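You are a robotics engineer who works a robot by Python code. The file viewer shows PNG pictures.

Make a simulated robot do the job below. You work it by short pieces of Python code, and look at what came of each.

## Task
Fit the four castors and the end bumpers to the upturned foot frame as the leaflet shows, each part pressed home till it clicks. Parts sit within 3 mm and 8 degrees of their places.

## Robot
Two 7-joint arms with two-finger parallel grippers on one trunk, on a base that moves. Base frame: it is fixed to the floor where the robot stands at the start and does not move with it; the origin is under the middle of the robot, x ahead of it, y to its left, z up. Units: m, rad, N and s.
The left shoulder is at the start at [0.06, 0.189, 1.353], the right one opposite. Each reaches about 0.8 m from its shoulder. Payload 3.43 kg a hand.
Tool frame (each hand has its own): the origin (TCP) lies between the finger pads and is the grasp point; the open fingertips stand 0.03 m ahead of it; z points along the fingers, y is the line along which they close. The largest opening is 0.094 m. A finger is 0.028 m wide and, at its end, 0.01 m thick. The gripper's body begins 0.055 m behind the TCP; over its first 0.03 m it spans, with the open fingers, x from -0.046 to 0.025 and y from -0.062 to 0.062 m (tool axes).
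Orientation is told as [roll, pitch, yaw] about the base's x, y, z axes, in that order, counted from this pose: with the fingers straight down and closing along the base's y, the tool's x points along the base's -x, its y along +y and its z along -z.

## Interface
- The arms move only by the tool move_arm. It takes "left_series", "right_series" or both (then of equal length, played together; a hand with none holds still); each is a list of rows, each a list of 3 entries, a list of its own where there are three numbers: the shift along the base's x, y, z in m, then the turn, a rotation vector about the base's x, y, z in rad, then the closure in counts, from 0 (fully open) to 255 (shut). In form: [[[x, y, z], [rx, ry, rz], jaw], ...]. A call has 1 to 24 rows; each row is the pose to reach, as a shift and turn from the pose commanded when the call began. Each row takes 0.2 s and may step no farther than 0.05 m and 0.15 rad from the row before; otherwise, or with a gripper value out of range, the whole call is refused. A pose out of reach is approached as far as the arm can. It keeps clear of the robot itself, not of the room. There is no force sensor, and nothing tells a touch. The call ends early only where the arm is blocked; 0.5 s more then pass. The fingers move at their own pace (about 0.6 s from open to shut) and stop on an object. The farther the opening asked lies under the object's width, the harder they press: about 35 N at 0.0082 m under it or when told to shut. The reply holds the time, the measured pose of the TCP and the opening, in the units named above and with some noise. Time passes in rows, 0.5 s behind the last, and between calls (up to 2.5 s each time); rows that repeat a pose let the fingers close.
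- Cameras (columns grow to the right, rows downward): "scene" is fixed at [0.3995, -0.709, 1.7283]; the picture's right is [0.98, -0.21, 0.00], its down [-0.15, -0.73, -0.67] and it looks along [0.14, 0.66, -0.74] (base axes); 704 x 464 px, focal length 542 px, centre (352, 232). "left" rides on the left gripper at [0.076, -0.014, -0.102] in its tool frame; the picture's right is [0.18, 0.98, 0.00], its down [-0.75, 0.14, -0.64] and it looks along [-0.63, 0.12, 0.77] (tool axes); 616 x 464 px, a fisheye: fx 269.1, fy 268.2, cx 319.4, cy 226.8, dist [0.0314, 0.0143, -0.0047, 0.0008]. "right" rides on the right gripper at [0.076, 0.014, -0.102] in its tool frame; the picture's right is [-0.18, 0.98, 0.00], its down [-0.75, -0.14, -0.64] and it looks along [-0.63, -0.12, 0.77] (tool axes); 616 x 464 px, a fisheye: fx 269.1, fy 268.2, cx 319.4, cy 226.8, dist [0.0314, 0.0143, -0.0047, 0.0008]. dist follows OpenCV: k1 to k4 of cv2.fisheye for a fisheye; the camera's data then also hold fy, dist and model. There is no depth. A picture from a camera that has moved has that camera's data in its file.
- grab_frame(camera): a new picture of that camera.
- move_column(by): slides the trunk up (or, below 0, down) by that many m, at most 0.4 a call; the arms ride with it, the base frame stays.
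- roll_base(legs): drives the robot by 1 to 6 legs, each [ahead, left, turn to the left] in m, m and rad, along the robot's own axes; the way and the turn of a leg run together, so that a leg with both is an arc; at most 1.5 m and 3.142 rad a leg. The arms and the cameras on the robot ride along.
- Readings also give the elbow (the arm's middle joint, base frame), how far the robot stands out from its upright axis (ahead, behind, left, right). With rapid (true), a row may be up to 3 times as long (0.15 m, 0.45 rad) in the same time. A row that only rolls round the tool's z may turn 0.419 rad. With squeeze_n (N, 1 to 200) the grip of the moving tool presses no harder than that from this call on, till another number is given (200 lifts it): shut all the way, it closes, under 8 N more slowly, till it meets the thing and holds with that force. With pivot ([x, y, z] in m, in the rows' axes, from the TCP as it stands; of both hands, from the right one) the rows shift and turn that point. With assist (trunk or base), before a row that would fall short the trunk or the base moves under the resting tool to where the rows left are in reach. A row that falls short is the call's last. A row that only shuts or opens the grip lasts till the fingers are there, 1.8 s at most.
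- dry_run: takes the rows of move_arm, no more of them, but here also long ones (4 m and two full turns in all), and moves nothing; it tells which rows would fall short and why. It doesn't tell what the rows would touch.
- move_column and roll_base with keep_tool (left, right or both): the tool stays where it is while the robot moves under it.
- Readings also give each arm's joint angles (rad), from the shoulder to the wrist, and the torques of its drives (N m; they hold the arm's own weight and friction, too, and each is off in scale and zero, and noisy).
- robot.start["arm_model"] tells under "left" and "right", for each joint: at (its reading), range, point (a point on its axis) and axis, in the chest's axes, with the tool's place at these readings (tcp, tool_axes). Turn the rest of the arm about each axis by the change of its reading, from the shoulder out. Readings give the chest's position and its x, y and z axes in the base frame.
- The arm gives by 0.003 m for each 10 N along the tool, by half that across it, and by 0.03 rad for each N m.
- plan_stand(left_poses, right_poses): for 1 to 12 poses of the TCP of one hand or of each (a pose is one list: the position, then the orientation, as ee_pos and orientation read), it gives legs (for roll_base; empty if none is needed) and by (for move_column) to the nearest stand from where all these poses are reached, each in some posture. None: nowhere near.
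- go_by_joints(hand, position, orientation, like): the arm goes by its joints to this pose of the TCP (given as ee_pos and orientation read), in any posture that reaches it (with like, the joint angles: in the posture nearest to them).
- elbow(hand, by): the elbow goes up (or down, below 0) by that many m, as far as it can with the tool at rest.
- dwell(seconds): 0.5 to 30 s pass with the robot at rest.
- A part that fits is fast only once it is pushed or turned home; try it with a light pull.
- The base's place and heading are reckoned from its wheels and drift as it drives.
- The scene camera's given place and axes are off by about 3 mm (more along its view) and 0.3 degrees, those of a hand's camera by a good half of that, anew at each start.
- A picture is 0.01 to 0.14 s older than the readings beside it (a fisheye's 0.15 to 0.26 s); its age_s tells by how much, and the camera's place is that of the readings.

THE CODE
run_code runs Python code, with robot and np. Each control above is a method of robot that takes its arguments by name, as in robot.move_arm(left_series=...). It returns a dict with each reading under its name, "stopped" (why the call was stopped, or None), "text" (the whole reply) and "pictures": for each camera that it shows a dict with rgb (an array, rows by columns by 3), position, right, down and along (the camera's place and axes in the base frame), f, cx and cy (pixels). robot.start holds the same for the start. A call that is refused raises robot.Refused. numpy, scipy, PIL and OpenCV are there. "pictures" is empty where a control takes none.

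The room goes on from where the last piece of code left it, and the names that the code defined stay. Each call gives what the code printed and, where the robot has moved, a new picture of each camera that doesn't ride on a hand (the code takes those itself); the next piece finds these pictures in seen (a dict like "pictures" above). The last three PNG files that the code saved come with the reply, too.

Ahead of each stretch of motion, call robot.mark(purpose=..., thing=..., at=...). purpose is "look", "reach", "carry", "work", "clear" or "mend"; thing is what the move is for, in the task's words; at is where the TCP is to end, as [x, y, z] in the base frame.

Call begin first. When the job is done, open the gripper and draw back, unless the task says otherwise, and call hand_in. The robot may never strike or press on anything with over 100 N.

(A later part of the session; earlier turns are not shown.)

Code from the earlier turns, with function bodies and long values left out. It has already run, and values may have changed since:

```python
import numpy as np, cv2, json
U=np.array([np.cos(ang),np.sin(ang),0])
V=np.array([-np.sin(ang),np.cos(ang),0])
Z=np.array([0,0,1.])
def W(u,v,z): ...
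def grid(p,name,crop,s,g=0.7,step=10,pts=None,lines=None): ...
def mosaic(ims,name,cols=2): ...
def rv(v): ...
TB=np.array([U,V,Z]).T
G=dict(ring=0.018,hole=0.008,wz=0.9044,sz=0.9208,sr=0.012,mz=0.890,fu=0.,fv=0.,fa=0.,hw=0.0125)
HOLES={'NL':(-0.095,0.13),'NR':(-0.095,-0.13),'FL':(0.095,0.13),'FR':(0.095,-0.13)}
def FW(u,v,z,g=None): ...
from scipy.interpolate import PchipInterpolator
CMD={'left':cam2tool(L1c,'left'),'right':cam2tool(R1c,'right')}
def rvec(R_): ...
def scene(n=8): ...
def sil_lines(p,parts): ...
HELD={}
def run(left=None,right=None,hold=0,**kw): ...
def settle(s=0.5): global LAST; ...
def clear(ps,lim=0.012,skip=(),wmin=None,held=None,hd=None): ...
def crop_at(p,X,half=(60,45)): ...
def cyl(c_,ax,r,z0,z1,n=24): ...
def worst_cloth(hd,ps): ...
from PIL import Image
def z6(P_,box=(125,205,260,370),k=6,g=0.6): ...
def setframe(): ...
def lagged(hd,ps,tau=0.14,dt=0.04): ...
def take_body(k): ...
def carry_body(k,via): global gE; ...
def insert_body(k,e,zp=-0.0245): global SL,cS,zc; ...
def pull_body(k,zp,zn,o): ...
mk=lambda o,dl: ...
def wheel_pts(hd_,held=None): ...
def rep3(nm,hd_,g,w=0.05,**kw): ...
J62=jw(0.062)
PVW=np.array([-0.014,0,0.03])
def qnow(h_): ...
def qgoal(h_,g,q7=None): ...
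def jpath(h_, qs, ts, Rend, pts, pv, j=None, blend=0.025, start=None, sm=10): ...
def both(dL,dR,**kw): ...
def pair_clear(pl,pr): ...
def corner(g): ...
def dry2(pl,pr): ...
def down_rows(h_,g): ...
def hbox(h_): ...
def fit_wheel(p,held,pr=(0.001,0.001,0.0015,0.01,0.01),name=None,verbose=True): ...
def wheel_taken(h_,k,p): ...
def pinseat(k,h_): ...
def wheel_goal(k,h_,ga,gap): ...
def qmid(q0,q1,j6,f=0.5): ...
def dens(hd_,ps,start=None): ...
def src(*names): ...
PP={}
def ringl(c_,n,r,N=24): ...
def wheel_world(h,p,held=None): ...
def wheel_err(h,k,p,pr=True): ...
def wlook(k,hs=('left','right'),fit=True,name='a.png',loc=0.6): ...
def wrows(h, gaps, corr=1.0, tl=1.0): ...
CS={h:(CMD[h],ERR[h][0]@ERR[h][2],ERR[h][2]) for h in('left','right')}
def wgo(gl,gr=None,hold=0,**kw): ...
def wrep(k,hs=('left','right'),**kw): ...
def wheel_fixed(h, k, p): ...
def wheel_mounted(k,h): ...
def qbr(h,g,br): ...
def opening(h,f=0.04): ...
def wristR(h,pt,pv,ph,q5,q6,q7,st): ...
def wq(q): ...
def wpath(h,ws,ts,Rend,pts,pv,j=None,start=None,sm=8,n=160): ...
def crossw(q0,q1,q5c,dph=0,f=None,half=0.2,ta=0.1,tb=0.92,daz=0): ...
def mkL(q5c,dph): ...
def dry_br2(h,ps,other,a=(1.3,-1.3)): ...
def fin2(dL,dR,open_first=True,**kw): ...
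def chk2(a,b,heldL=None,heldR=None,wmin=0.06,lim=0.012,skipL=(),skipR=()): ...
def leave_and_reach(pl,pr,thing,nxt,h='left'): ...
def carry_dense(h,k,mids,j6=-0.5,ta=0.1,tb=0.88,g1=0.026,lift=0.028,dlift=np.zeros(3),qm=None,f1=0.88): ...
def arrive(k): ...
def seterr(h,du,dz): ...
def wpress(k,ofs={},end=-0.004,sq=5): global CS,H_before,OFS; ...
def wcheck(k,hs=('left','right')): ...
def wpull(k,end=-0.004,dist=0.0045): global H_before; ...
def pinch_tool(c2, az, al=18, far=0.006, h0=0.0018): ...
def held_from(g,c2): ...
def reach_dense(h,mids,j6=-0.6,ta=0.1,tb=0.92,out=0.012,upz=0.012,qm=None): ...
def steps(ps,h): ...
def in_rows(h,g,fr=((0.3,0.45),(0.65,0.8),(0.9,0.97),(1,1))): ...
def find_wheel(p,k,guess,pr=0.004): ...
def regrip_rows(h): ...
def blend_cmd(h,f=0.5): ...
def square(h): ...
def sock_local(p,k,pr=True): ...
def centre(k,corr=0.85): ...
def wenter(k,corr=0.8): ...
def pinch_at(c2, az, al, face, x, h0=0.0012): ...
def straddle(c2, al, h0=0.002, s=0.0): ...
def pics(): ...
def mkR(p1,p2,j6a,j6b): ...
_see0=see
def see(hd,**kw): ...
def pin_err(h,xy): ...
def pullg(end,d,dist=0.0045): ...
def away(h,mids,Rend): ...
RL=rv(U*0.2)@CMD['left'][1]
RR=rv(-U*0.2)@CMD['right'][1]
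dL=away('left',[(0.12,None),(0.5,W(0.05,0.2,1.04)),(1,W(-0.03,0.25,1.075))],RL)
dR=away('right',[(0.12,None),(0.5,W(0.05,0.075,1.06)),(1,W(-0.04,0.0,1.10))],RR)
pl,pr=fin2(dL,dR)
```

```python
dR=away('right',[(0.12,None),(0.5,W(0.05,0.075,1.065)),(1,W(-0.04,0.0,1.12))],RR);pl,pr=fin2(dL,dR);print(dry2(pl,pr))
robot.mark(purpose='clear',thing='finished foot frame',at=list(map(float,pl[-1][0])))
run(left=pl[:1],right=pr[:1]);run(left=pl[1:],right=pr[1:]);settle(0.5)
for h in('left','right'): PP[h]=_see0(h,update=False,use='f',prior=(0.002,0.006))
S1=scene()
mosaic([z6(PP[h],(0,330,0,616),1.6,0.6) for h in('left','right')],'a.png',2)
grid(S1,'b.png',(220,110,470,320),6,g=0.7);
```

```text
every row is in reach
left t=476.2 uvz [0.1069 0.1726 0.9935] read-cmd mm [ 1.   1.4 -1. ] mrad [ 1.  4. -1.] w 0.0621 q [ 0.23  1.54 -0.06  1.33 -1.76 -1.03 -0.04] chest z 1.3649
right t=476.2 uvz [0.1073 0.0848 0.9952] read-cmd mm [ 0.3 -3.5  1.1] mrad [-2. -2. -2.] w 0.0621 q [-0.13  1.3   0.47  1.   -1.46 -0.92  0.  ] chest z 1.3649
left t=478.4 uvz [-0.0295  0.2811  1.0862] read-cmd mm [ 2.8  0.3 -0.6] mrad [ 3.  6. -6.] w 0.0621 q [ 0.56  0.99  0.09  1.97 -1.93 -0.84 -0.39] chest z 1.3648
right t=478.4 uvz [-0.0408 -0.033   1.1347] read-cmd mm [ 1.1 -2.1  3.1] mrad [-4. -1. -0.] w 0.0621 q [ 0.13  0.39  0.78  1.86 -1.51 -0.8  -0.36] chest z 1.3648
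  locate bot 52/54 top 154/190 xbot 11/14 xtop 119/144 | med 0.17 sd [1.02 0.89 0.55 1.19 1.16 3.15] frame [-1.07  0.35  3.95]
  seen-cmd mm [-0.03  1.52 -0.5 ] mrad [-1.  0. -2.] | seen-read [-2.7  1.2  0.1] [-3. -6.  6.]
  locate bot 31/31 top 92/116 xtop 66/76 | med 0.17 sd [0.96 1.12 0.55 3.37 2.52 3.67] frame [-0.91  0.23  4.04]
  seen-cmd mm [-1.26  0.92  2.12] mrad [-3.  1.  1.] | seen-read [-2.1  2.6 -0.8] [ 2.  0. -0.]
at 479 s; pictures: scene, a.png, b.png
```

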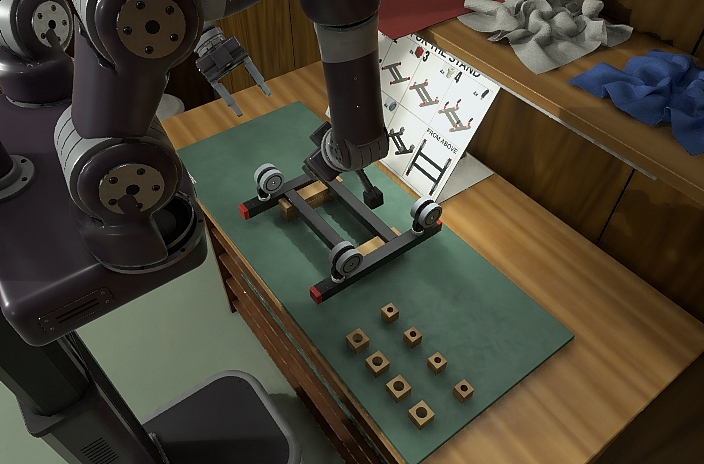

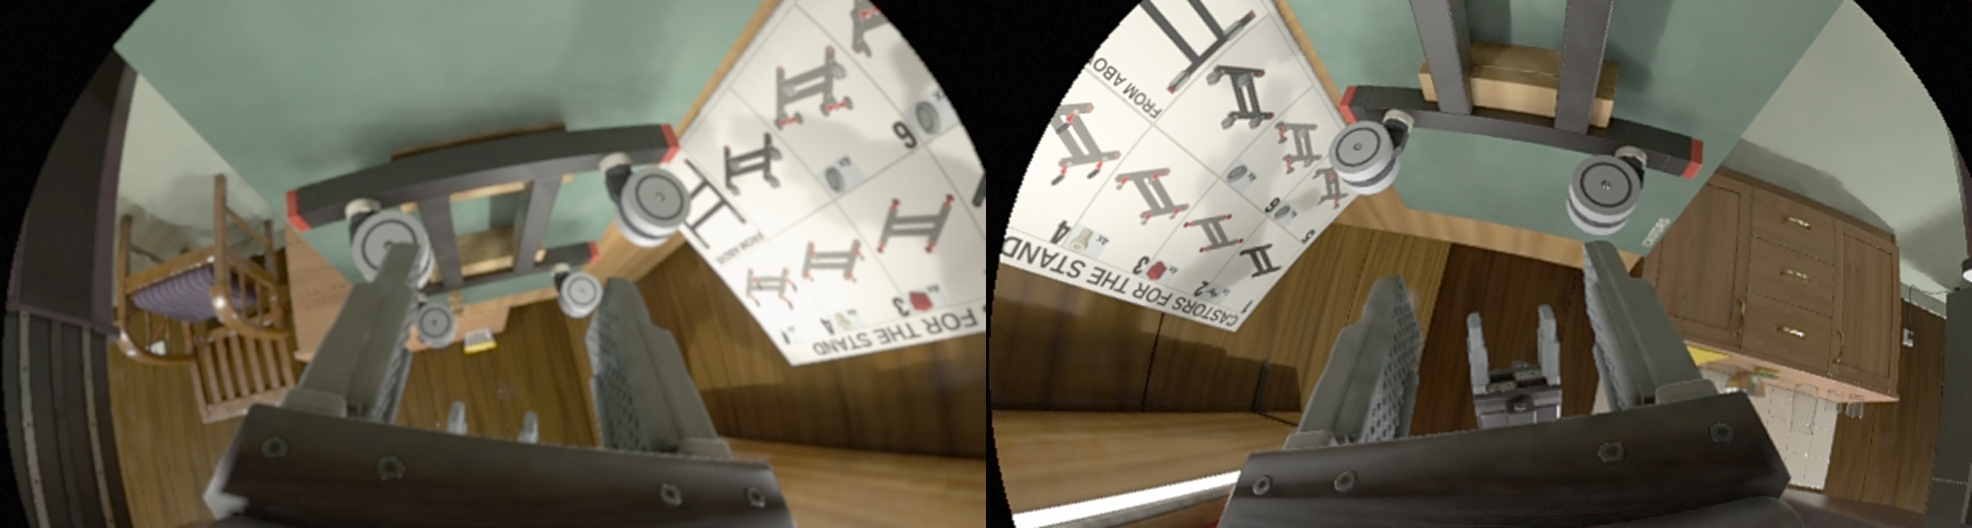

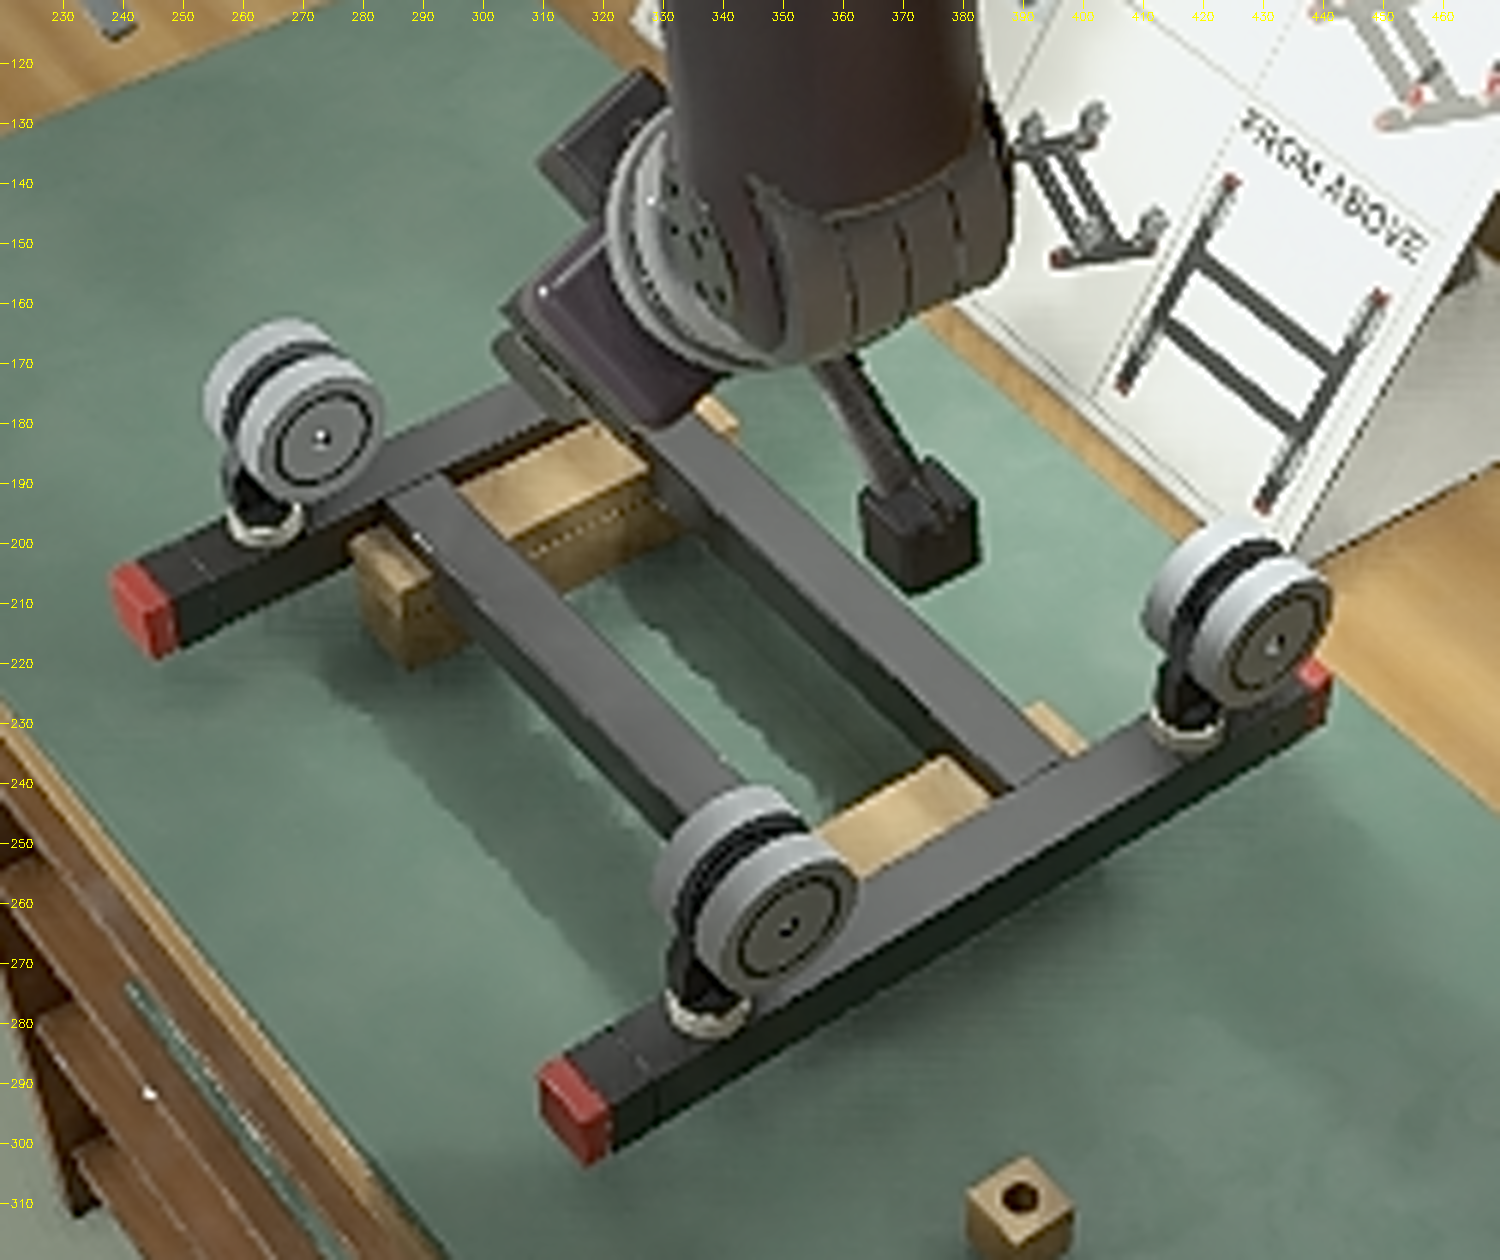

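```python
setframe()
def castor_lines(p,k):
    Ls=[]
    for h in('left','right'):
        s,n=pinseat(k,h);Ls+=sil_lines(p,[cyl(s+n*0.0002,n,0.025,0,0.012,48)])
        if (p['position']-s)@n>0.012: Ls.append((ringl(s+n*0.0122,n,G['ring'],48),(255,255,0)))
    Ls+=[(l,(0,255,255)) for l in sil_lines(p,[cyl(FW(*HOLES[k],0.945),Z,G['sr'],0,0.008)])]
    su=np.sign(HOLES[k][0]);v=HOLES[k][1]
    Ls+=[(l,(255,0,255)) for l in sil_lines(p,[np.array([FW(su*a,v+b,z) for a in(0.14,0.15) for b in(-0.012,0.012) for z in(0.921,0.945)])])]
    return Ls
ims=[]
for p,k,hf,sc in((S1,'NL',30,10),(S1,'NR',33,9),(S1,'FR',30,10),(PP['left'],'FL',43,7),(PP['right'],'FL',33,9),(PP['right'],'NL',50,6)):
    if 'frame' in p: G['fu'],G['fv'],G['fa']=p['frame']
    ims.append(grid(p,None,crop_at(p,FW(HOLES[k][0]+(0.025 if k[0]=='F' else -0.01),HOLES[k][1],0.965),(hf,hf)),sc,g=0.65,step=0,lines=castor_lines(p,k)))
mosaic(ims,'a.png',3)
Image.fromarray(np.concatenate([np.asarray(robot.start['pictures']['scene']['rgb'],np.uint8),np.clip(np.asarray(S1['rgb']),0,255).astype(np.uint8)],1)).save('b.png')
```

```text
at 479 s; pictures: a.png, b.png
```

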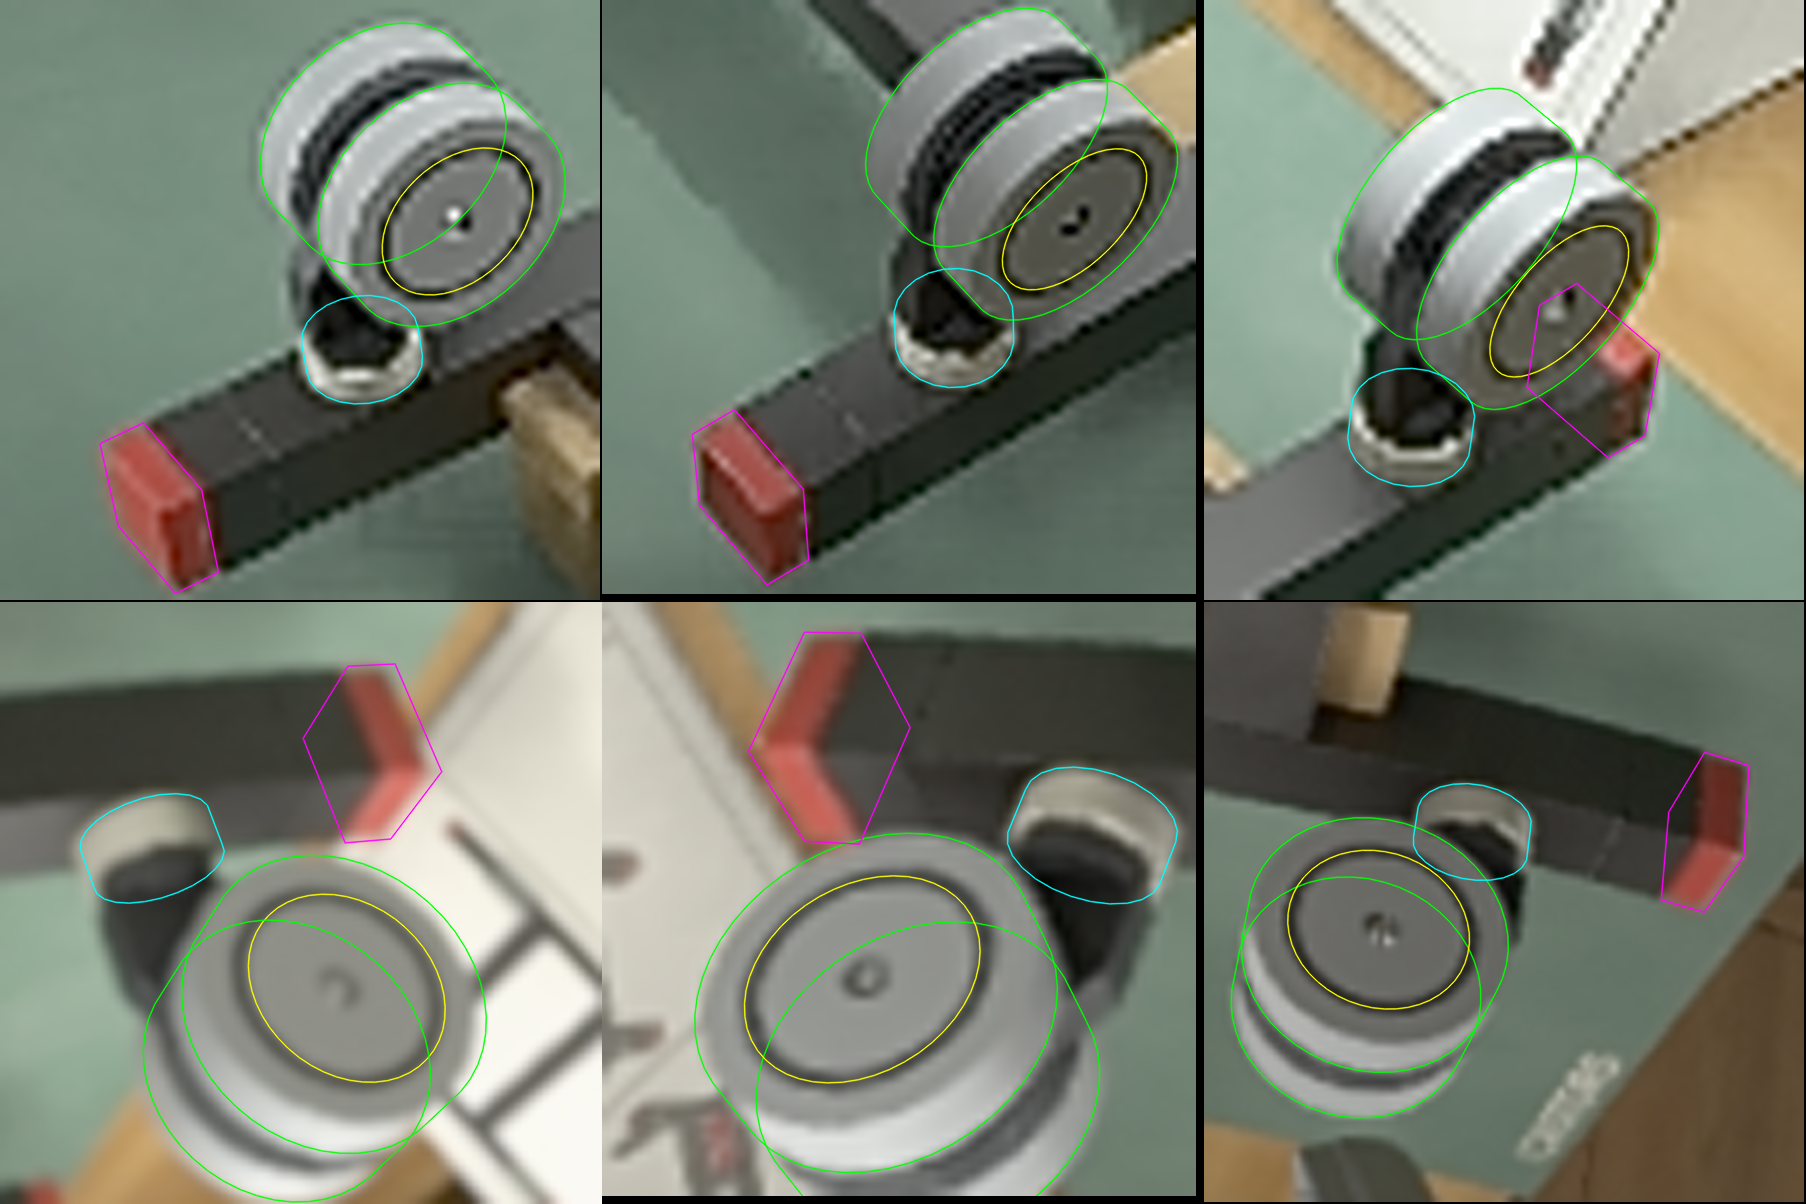

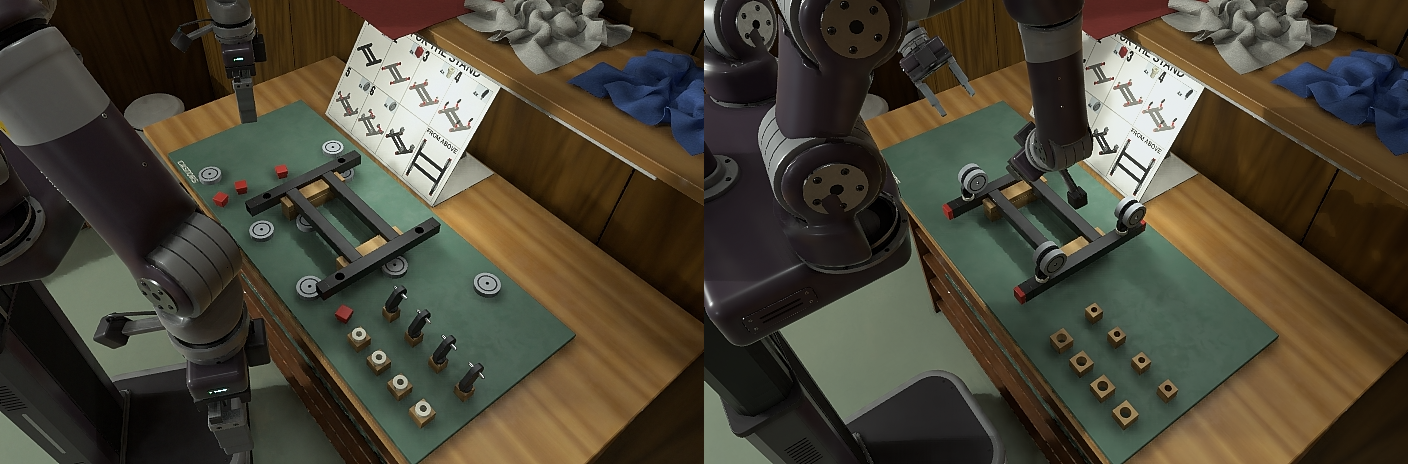

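Request:
hand_in()

```text
Handed in.
```

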